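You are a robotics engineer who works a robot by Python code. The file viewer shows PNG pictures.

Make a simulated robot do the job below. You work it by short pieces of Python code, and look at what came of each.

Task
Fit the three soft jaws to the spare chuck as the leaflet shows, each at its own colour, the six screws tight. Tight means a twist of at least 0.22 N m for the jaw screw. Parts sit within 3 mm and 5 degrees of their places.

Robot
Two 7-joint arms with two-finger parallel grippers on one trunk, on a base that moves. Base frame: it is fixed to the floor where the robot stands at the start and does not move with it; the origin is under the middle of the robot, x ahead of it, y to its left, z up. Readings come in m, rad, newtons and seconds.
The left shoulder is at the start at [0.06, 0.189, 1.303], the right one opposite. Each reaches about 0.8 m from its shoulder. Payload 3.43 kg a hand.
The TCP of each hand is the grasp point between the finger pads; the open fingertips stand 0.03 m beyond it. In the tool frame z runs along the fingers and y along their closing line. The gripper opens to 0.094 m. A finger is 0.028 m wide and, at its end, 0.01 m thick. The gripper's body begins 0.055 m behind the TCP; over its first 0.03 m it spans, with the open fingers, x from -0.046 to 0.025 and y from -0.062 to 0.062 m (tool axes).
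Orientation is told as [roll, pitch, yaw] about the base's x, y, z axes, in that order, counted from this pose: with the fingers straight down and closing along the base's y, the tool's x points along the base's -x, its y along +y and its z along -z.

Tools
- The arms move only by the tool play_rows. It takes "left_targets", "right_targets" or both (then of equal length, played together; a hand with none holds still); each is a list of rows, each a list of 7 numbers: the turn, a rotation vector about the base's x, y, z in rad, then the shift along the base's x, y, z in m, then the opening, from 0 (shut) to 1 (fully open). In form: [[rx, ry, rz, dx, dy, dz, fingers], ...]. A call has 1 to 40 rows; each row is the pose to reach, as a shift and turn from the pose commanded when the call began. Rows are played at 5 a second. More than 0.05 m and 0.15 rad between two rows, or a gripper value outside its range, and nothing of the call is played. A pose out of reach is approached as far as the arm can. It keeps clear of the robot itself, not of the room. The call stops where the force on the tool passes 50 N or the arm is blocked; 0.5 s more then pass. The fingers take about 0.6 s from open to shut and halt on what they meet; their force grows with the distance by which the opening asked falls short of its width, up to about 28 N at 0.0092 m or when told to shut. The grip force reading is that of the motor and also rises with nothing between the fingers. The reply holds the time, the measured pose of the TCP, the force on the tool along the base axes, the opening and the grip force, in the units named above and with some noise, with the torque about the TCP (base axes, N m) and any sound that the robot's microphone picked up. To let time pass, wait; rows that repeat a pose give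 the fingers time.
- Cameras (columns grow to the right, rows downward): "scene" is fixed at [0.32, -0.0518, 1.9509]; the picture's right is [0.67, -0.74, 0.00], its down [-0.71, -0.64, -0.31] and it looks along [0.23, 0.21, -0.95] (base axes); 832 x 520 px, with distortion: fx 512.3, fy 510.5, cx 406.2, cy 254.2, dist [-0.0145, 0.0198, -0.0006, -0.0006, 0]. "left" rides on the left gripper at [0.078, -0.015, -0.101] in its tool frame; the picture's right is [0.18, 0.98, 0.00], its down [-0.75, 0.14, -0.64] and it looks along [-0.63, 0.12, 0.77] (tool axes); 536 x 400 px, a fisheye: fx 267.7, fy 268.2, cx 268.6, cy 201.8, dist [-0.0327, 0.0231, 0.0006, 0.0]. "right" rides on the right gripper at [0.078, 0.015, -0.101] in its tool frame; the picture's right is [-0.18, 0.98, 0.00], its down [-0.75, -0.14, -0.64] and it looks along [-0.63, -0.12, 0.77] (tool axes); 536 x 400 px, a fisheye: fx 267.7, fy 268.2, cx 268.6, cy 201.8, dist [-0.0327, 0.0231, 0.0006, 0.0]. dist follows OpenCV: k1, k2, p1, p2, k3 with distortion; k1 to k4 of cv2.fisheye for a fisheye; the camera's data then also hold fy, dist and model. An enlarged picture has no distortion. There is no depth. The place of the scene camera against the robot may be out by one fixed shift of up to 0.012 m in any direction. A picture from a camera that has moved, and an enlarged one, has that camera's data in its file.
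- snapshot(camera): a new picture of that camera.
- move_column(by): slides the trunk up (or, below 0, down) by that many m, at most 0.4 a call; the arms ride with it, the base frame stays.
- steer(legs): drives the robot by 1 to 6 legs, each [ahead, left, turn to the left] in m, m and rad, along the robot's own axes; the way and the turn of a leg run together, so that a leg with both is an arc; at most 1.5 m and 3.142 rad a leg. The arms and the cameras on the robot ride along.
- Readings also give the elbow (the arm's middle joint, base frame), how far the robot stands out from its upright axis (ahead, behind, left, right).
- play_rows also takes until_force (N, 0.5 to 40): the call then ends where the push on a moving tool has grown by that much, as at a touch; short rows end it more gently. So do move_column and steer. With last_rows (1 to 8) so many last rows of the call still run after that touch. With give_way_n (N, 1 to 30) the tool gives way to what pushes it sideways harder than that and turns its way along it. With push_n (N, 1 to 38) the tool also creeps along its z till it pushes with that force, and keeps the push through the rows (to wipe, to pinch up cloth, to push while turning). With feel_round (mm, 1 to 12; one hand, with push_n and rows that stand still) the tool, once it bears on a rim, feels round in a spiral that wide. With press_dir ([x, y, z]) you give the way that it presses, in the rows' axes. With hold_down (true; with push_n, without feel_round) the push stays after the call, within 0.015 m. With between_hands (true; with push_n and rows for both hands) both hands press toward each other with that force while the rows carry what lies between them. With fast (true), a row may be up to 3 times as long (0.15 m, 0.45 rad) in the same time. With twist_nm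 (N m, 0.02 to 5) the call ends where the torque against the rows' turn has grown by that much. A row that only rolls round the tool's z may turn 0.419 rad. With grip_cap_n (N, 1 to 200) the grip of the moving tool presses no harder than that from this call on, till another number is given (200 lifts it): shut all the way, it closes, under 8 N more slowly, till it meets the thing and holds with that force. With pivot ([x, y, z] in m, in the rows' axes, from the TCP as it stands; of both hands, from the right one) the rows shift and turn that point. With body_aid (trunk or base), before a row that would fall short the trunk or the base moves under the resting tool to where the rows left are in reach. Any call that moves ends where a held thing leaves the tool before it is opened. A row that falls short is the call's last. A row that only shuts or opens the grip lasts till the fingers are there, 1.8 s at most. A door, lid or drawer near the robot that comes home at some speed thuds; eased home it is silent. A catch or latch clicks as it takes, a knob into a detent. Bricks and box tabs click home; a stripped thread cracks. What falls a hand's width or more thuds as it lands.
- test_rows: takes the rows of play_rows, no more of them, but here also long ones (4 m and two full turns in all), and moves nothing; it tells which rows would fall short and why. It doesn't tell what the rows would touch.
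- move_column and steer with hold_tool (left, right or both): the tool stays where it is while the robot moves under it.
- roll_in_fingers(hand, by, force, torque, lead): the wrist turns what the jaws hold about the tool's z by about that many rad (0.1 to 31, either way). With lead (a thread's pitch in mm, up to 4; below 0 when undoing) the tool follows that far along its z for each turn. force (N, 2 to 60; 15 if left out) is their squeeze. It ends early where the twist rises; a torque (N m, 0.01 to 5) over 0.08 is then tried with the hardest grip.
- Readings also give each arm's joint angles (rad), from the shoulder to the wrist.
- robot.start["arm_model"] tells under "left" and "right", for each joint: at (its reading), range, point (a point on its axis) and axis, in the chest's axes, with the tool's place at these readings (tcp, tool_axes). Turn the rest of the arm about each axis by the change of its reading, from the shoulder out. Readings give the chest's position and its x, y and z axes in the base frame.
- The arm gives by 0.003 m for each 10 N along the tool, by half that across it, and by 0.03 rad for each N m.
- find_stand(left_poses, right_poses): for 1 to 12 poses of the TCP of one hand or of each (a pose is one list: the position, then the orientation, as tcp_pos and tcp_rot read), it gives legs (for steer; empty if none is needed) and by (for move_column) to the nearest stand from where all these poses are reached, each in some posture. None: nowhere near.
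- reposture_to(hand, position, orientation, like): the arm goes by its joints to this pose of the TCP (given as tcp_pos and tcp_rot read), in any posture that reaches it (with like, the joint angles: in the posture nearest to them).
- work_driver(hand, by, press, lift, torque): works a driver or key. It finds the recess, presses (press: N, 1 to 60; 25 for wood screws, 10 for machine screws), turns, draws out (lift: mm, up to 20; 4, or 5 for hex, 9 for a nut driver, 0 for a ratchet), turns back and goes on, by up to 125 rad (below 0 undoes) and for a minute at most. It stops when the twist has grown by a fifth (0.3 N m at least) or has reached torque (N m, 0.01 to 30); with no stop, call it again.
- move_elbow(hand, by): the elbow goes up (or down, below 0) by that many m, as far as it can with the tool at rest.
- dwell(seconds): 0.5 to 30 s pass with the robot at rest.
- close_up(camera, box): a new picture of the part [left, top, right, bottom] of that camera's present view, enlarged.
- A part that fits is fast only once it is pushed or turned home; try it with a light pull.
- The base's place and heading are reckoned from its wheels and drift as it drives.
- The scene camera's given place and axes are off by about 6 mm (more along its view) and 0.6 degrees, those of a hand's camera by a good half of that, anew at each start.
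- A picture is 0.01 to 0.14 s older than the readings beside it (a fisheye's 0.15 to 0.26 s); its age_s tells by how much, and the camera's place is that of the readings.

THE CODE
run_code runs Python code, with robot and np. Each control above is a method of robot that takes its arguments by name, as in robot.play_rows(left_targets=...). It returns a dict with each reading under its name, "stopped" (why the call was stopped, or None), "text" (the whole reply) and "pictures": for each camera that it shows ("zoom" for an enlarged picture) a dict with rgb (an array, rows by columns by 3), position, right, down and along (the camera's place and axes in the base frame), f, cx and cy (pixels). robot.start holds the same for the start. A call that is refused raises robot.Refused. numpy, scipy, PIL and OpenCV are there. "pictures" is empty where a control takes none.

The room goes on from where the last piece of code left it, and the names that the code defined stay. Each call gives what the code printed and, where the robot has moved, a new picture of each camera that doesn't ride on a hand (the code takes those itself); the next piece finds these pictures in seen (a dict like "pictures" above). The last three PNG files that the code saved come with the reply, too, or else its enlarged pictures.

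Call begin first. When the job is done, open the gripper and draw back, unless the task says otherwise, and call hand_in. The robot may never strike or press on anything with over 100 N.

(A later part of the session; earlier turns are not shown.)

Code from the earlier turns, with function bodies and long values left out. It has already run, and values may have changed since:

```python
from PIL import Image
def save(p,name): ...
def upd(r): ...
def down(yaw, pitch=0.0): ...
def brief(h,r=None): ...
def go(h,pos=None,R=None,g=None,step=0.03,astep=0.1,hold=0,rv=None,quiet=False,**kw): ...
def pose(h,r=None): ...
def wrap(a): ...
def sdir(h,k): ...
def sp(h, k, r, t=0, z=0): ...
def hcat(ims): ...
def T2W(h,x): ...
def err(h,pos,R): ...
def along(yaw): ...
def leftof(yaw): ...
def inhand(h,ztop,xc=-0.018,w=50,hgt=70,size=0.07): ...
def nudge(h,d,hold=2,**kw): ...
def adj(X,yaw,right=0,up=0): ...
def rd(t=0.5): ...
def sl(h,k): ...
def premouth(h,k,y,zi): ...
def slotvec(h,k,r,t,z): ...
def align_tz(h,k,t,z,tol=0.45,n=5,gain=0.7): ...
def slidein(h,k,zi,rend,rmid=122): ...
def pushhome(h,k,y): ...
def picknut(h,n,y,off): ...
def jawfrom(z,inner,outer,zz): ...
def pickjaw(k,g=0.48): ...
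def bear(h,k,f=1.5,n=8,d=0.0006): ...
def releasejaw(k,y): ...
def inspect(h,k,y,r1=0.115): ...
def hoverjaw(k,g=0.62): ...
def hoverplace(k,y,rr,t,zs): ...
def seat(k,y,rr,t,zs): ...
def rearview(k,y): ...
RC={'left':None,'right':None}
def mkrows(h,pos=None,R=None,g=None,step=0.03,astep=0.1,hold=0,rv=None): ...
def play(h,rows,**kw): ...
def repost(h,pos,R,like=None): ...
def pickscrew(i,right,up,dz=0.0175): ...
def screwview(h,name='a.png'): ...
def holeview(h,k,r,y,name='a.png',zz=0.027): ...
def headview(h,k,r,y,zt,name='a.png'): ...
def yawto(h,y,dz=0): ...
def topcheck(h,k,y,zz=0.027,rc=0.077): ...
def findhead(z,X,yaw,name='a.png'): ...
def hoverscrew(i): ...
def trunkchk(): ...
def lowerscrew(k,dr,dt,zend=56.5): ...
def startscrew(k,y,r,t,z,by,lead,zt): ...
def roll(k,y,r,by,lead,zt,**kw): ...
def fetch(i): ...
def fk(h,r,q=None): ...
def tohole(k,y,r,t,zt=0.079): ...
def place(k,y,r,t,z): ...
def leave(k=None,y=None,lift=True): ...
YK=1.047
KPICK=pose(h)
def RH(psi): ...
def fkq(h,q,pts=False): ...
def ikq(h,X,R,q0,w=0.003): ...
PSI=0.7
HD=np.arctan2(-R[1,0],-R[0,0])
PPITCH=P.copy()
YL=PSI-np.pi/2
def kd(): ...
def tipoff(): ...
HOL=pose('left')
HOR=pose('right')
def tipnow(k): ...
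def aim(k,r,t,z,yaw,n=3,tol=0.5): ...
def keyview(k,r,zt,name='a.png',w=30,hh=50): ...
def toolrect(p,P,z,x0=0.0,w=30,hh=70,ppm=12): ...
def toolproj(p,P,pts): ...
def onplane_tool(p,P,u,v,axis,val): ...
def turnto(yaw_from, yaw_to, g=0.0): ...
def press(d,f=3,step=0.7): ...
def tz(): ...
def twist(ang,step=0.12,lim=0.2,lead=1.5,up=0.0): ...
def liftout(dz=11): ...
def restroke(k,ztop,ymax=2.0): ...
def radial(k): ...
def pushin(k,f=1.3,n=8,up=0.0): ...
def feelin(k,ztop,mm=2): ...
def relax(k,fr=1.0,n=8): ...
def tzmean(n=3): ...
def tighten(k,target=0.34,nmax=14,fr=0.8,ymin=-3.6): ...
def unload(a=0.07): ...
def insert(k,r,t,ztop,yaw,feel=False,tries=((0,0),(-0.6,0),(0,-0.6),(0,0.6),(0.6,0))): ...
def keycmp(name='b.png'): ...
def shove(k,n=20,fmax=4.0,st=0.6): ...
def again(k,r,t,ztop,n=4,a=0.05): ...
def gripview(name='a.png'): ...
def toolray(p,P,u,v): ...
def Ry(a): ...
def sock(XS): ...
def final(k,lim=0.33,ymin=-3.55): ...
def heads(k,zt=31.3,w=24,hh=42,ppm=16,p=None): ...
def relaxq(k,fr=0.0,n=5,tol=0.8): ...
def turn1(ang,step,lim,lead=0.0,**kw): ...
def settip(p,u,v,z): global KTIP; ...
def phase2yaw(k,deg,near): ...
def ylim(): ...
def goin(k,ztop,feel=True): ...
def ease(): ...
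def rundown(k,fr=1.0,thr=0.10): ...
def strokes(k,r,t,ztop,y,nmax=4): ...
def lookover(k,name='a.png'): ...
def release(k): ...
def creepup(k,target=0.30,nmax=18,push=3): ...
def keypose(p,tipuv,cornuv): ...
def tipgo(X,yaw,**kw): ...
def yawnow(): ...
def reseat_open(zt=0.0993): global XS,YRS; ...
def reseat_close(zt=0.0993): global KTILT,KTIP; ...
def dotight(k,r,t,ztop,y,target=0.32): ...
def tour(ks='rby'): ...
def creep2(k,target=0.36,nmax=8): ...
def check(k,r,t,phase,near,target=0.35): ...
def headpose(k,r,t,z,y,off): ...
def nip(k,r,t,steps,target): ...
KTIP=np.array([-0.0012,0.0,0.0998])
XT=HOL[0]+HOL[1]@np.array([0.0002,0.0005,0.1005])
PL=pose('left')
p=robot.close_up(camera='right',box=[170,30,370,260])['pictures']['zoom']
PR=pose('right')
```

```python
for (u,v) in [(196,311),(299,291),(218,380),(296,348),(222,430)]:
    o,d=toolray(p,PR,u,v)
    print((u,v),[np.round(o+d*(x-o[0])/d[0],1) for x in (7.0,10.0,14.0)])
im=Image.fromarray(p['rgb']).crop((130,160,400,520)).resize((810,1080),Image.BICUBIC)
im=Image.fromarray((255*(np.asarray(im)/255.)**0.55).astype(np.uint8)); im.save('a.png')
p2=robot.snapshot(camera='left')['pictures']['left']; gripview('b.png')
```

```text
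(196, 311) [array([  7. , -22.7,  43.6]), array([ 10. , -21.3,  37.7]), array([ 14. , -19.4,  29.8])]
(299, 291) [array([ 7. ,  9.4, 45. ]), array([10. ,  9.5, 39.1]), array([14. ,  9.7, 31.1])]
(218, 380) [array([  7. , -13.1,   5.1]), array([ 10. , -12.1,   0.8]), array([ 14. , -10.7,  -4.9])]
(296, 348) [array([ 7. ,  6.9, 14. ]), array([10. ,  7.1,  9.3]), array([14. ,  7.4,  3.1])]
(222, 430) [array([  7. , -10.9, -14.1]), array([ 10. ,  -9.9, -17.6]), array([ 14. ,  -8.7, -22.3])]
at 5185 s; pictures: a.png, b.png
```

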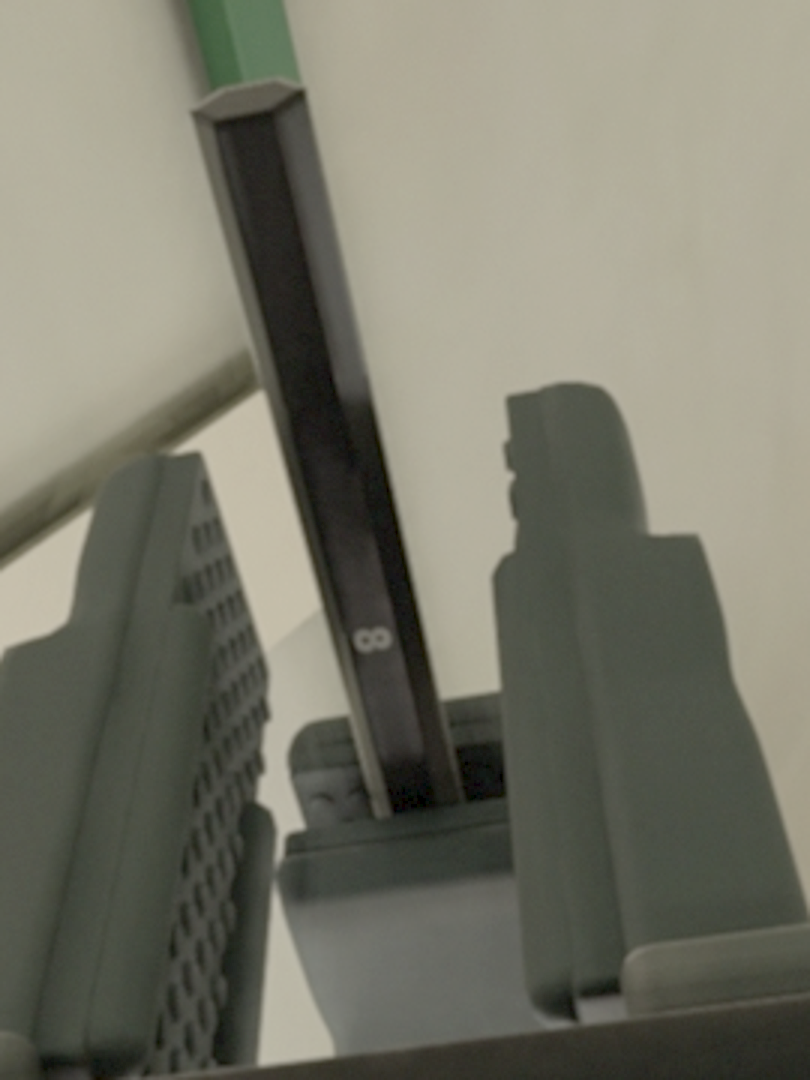

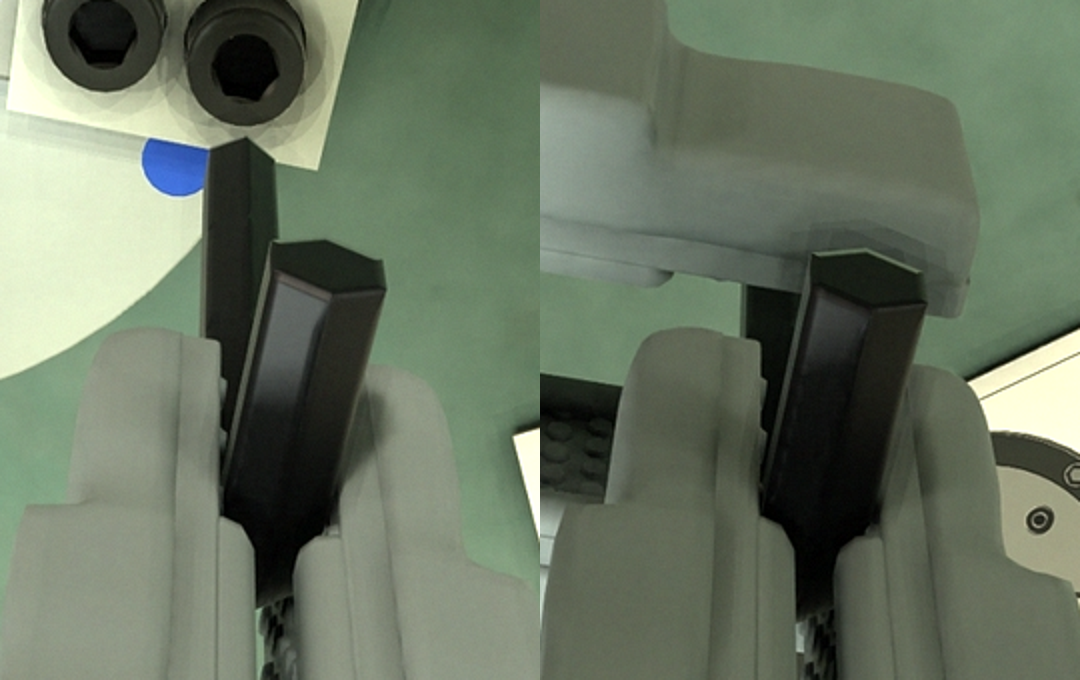

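```python
d=PR[1]@np.array([0,-0.0006,0])
play('right',[[0,0,0,*d,0.3]]*2+[[0,0,0,*d,0.2],[0,0,0,*d,0.14],[0,0,0,*d,0.1]]+[[0,0,0,*d,0.0]]*3,grip_cap_n=200); rd(0.5)
brief('left'); brief('right')
p=robot.close_up(camera='right',box=[170,30,370,260])['pictures']['zoom']; save(p,'a.png')
```

```text
left pos [0.6937 0.1519 1.2084] rot [ 0.001 -0.005 -0.872] F [1.6, -0.4, 0.5] [0.94, 0.29, 0.0] T [-0.04, 0.02, -0.03] w 0.0078 gf 28.3 stop None
right pos [0.6806 0.1408 1.1573] rot [ 0.312 -1.565  0.383] F [-0.8, 0.1, 0.6] [-0.95, 0.22, 1.12] T [0.09, -0.11, 0.07] w 0.0079 gf 28.0 stop None
at 5194 s; pictures: scene, a.png
```

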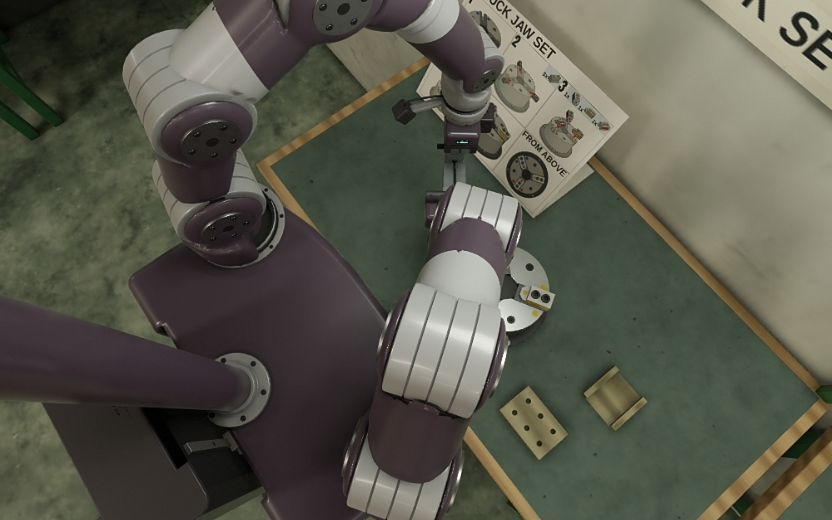

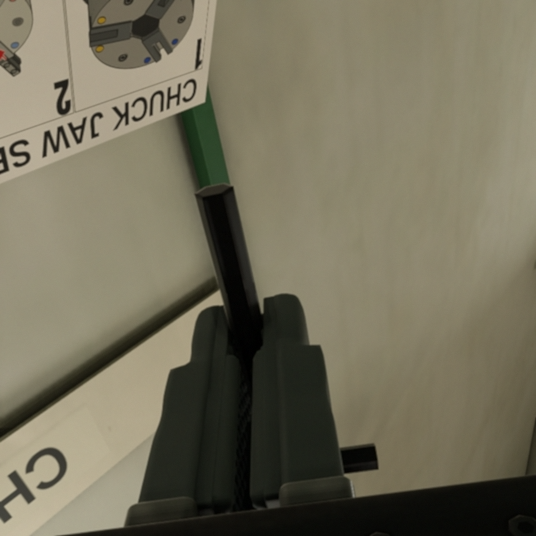

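```python
play('left',[[0,0,0,0,0,0,0.25]]*3)
r=play('left',[[0,0,0,0,0,0.005*i,0.25] for i in range(1,10)],until_force=4); print(r['stopped'])
brief('left'); brief('right')
if not r['stopped']:
    go('left',np.array([0.66,0.32,1.26]),down(YL),g=0.25)
    go('right',np.array([0.72,0.06,1.21]),RH(0.45),g=0.0)
    go('right',np.array([0.76,-0.10,1.24]),RH(0.05),g=0.0)
    go('right',PPITCH+0.12*along(HD)+np.array([0,0,0.06]),RH(HD),g=0.0)
    go('right',PPITCH,down(HD),g=0.0,astep=0.07)
    brief('right')
    p=robot.snapshot(camera='right')['pictures']['right']; save(p,'a.png')
```

```text
None
left pos [0.6923 0.1517 1.2536] rot [-0.001 -0.007 -0.873] F [1.0, -0.1, -0.7]  T [0.02, 0.03, 0.01] w 0.0235 gf 0.0 stop None
right pos [0.6808 0.1409 1.1571] rot [ 0.349 -1.564  0.347] F [-0.1, 0.2, 0.2]  T [-0.03, 0.03, -0.02] w 0.0079 gf 27.7 stop None
right pos [ 0.6134 -0.2983  1.1785] rot [ 0.002 -0.002 -0.554] F [-0.5, -0.5, -0.7]  T [-0.02, 0.03, 0.01] w 0.0079 gf 28.1 stop None
at 5219 s; pictures: scene, a.png
```

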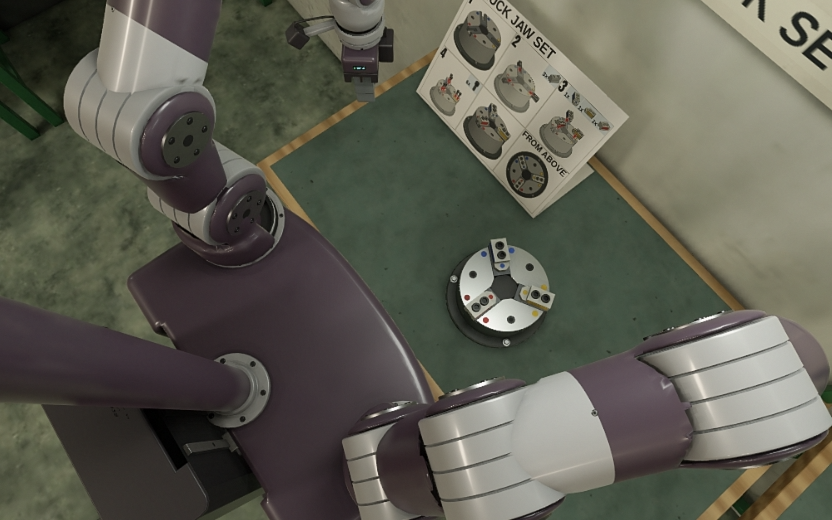

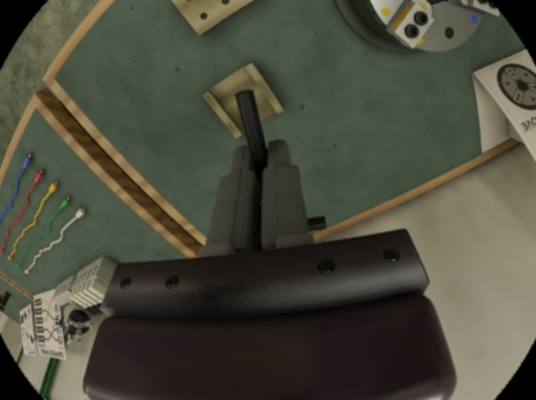

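```python
upd(robot.move_column(by=-0.095)); RC['left']=None; RC['right']=None
P,R=pose('right'); print(P, pose('left')[0])
go('right',P,down(YK),g=0.0,astep=0.1)
go('right',KPICK[0]+np.array([0,0,0.09]),down(YK),g=0.0,step=0.02)
go('right',KPICK[0]+np.array([0,0,0.03]),down(YK),g=0.0,step=0.008,hold=3,until_force=3); rd(0.5)
print(pose('right')[0],KPICK[0]); brief('right')
p=robot.close_up(camera='right',box=[150,30,390,270])['pictures']['zoom']; save(p,'a.png')
```

```text
[ 0.6102 -0.2985  1.0849] [0.659  0.319  1.1641]
[ 0.6254 -0.3679  0.9473] [ 0.6255 -0.3669  0.9185]
right pos [ 0.6261 -0.3664  0.9451] rot [ 0.    -0.001  1.05 ] F [0.5, 0.0, -0.3] [0.25, -0.21, 0.23] T [0.0, 0.01, 0.03] w 0.0079 gf 27.6 stop None
at 5239 s; pictures: scene, a.png
```

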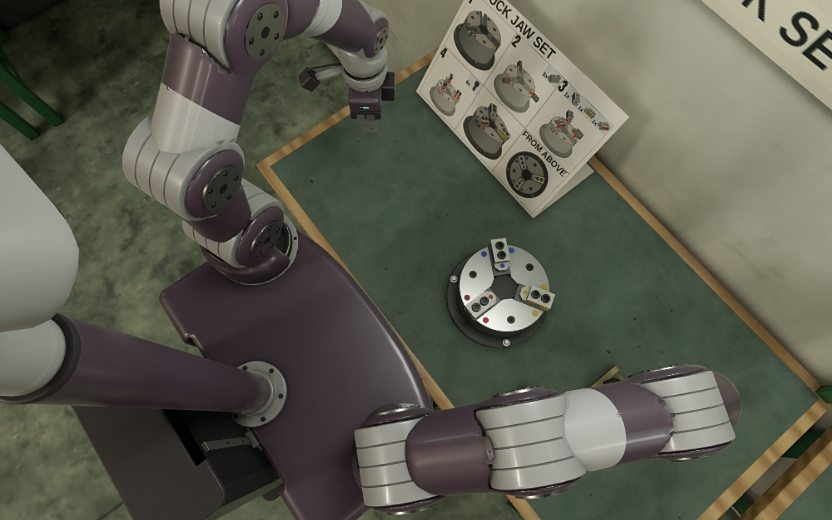

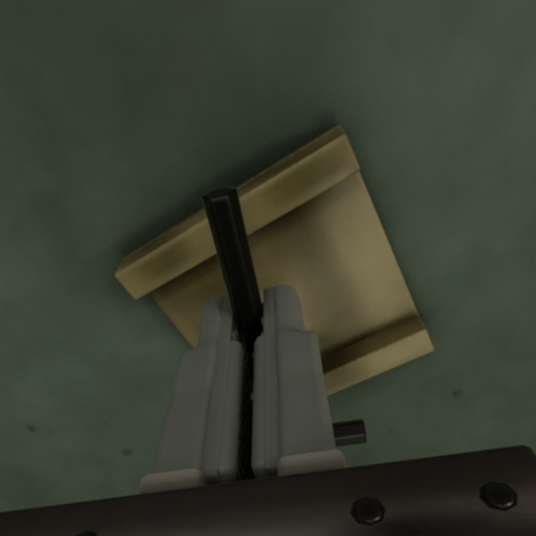

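```python
r=go('right',KPICK[0]+np.array([0,0,0.006]),down(YK),g=0.0,step=0.003,hold=2,until_force=2); print(r['stopped'],pose('right')[0])
if not r['stopped']:
    r=go('right',KPICK[0]+np.array([0,0,-0.004]),down(YK),g=0.0,step=0.0007,hold=2,until_force=2); print(r['stopped'])
rd(0.5); print(pose('right')[0]-KPICK[0]); brief('right')
p=robot.close_up(camera='right',box=[150,30,390,270])['pictures']['zoom']; save(p,'a.png')
```

```text
None [ 0.6244 -0.3656  0.9229]
STOPPED stopped in row 10 (right hand): the force on the tool changed by as much as was asked; the commanded pose now lies on the row's line, as far along as the tool got
stopped in row 10 (right hand): the force on the tool changed by as much as was asked; the commanded pose now lies on the row's line, as far along as the tool got
[0.     0.0004 0.0004]
right pos [ 0.6283 -0.3642  0.917 ] rot [ 0.    -0.001  1.05 ] F [-0.4, -0.7, -0.1] [0.0, 0.07, 0.12] T [0.01, 0.0, 0.02] w 0.0079 gf 27.8 stop None
at 5252 s; pictures: scene, a.png
```

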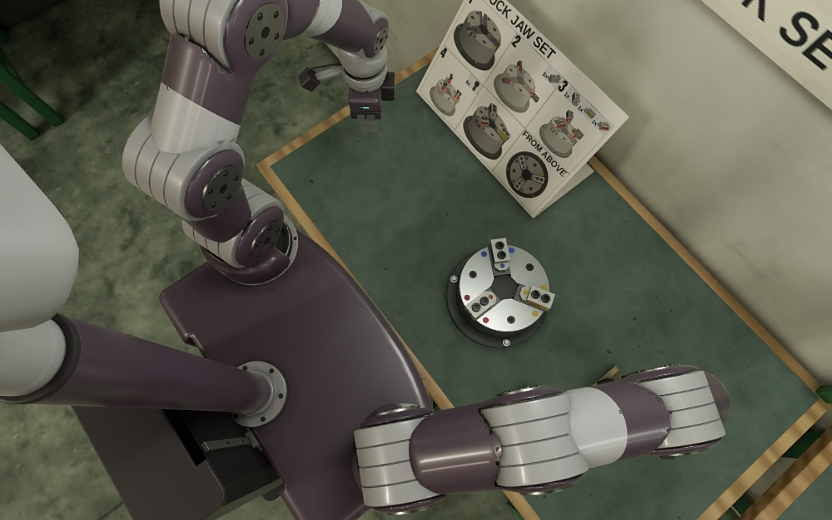

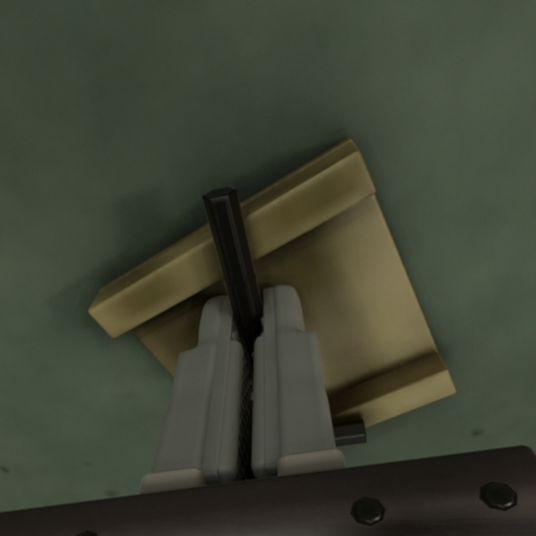

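```python
play('right',[[0,0,0,0,0,0,0.12],[0,0,0,0,0,0,0.18]]+[[0,0,0,0,0,0,0.24]]*3)
r=play('right',[[0,0,0,0,0,0.057*i/10,0.24] for i in range(1,11)],until_force=4); print(r['stopped'], r['text'][-200:])
rd(0.5)
p=robot.close_up(camera='right',box=[150,30,390,270])['pictures']['zoom']; save(p,'a.png')
```

```text
None g: [0.2614, 0.1013, -0.195]
stands out: [0.506, 0.253, 0.349, 0.481]
chest position: [0.2635, 0.1015, 1.3005]
chest axes: [[0.9806, -0.1961, -0.0015], [0.1961, 0.9806, 0.0003], [0.0014, -0.0006, 1.0]]
at 5263 s; pictures: scene, a.png
```

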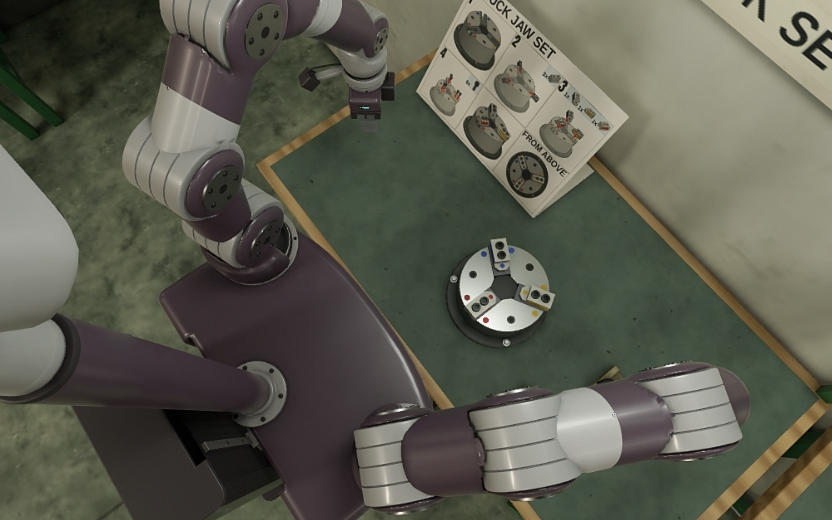

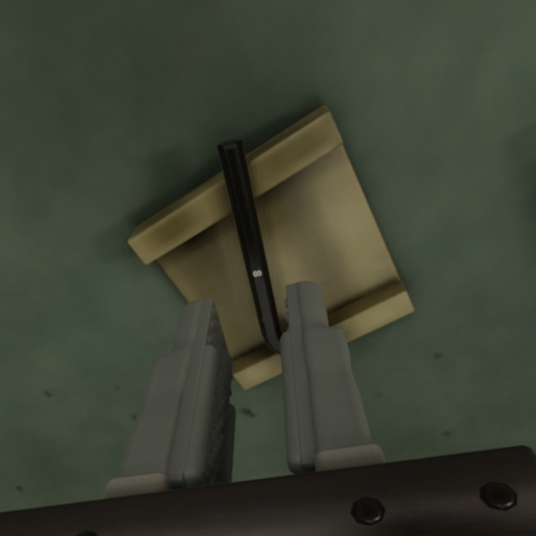

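```python
go('right',np.array([0.62,-0.37,1.05]),down(YK),g=0.5)
go('right',np.array([0.60,-0.38,1.12]),down(YK),g=1.0)
p=robot.close_up(camera='right',box=[150,10,350,210])['pictures']['zoom']; save(p,'b.png')
ims=[]
X=sp('left','r',0.067,0,0.058)+np.array([0,0,0.0975]); print(X)
y=wrap(sdir('left','r')+np.pi)-np.pi/2; print(y)
go('left',X+np.array([0,0,0.03]),down(y),g=0.25,astep=0.12)
go('left',X,down(y),g=0.25,step=0.006,hold=3); rd(0.5)
im,p=heads('r',31.3); ims.append(im)
for k in 'by':
    X=sp('left',k,0.067,0,0.058)+np.array([0,0,0.0975])
    go('left',X,down(y),g=0.25,step=0.015,hold=3); rd(0.5)
    im,p=heads(k,31.3); ims.append(im)
hcat(ims).save('a.png')
```

```text
[ 0.5638 -0.0391  1.1289]
-1.7614996390942785
at 5290 s; pictures: scene, b.png, a.png
```

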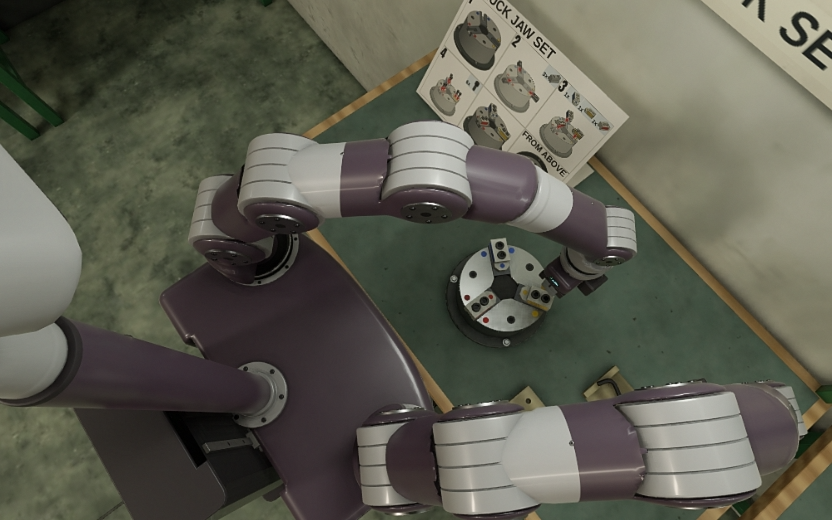

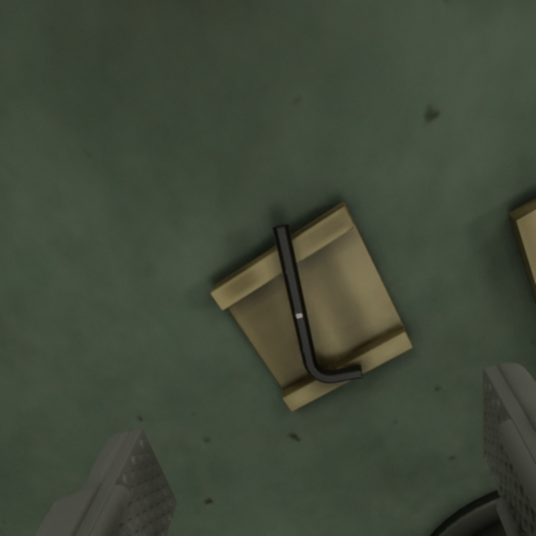

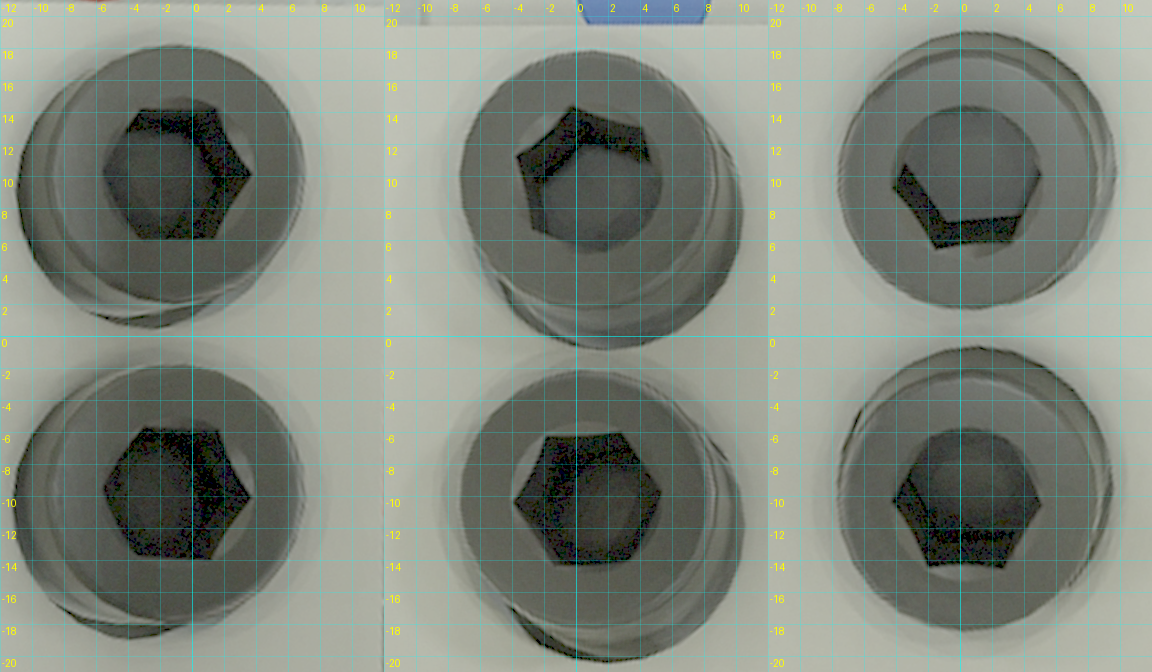

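```python
P,R=pose('left')
go('left',P+np.array([0,0,0.04]),R,g=1.0)
go('left',np.array([0.66,0.15,1.18]),down(-1.3),g=1.0)
go('left',np.array([0.64,0.32,1.17]),down(YL),g=1.0,hold=2); rd(1.0)
brief('left'); brief('right')
p=robot.close_up(camera='scene',box=[435,225,575,365])['pictures']['zoom']; save(p,'a.png')
p=robot.close_up(camera='scene',box=[405,0,640,225])['pictures']['zoom']; save(p,'b.png')
```

```text
left pos [0.6439 0.3217 1.1673] rot [-0.002  0.001 -0.879] F [1.0, -0.6, 0.1] [0.44, -0.12, -0.19] T [-0.01, -0.05, 0.02] w 0.0938 gf 0.1 stop None
right pos [ 0.6004 -0.3798  1.1172] rot [0.001 0.003 1.05 ] F [0.1, 0.2, -0.6] [-0.09, 0.03, 0.08] T [0.0, 0.0, 0.03] w 0.094 gf 0.0 stop None
at 5304 s; pictures: scene, a.png, b.png
```

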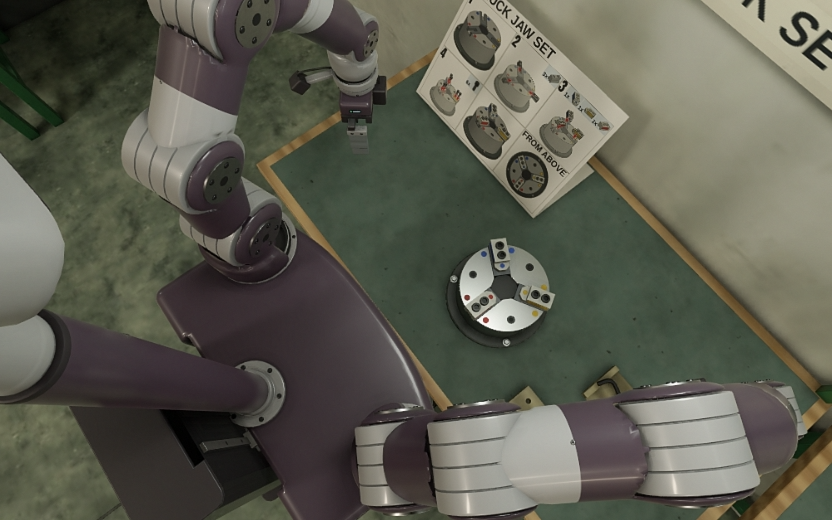

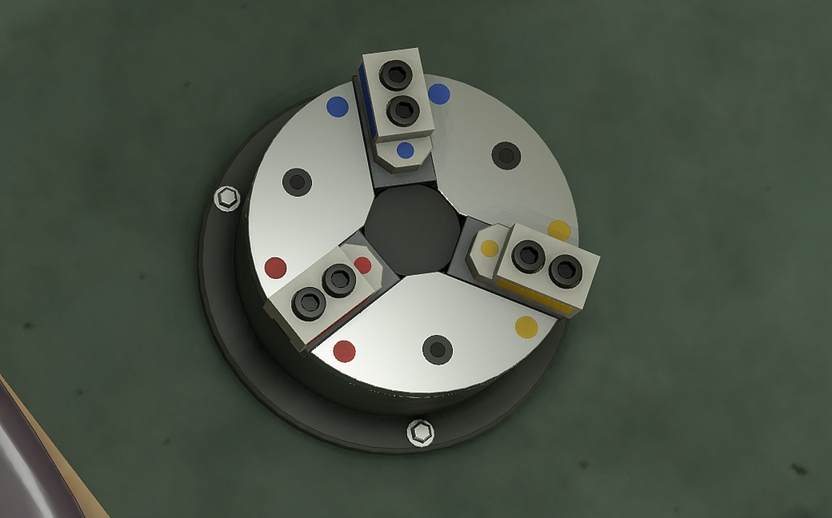

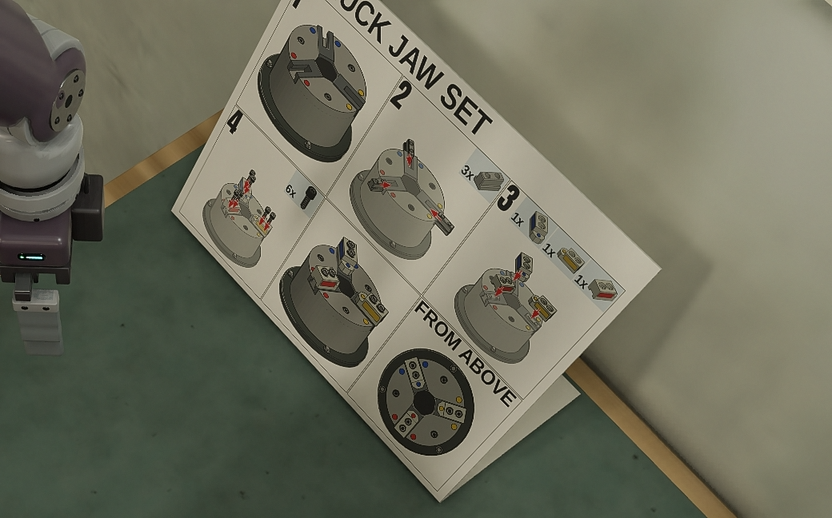

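Request:
hand_in()

```text
Handed in.
```

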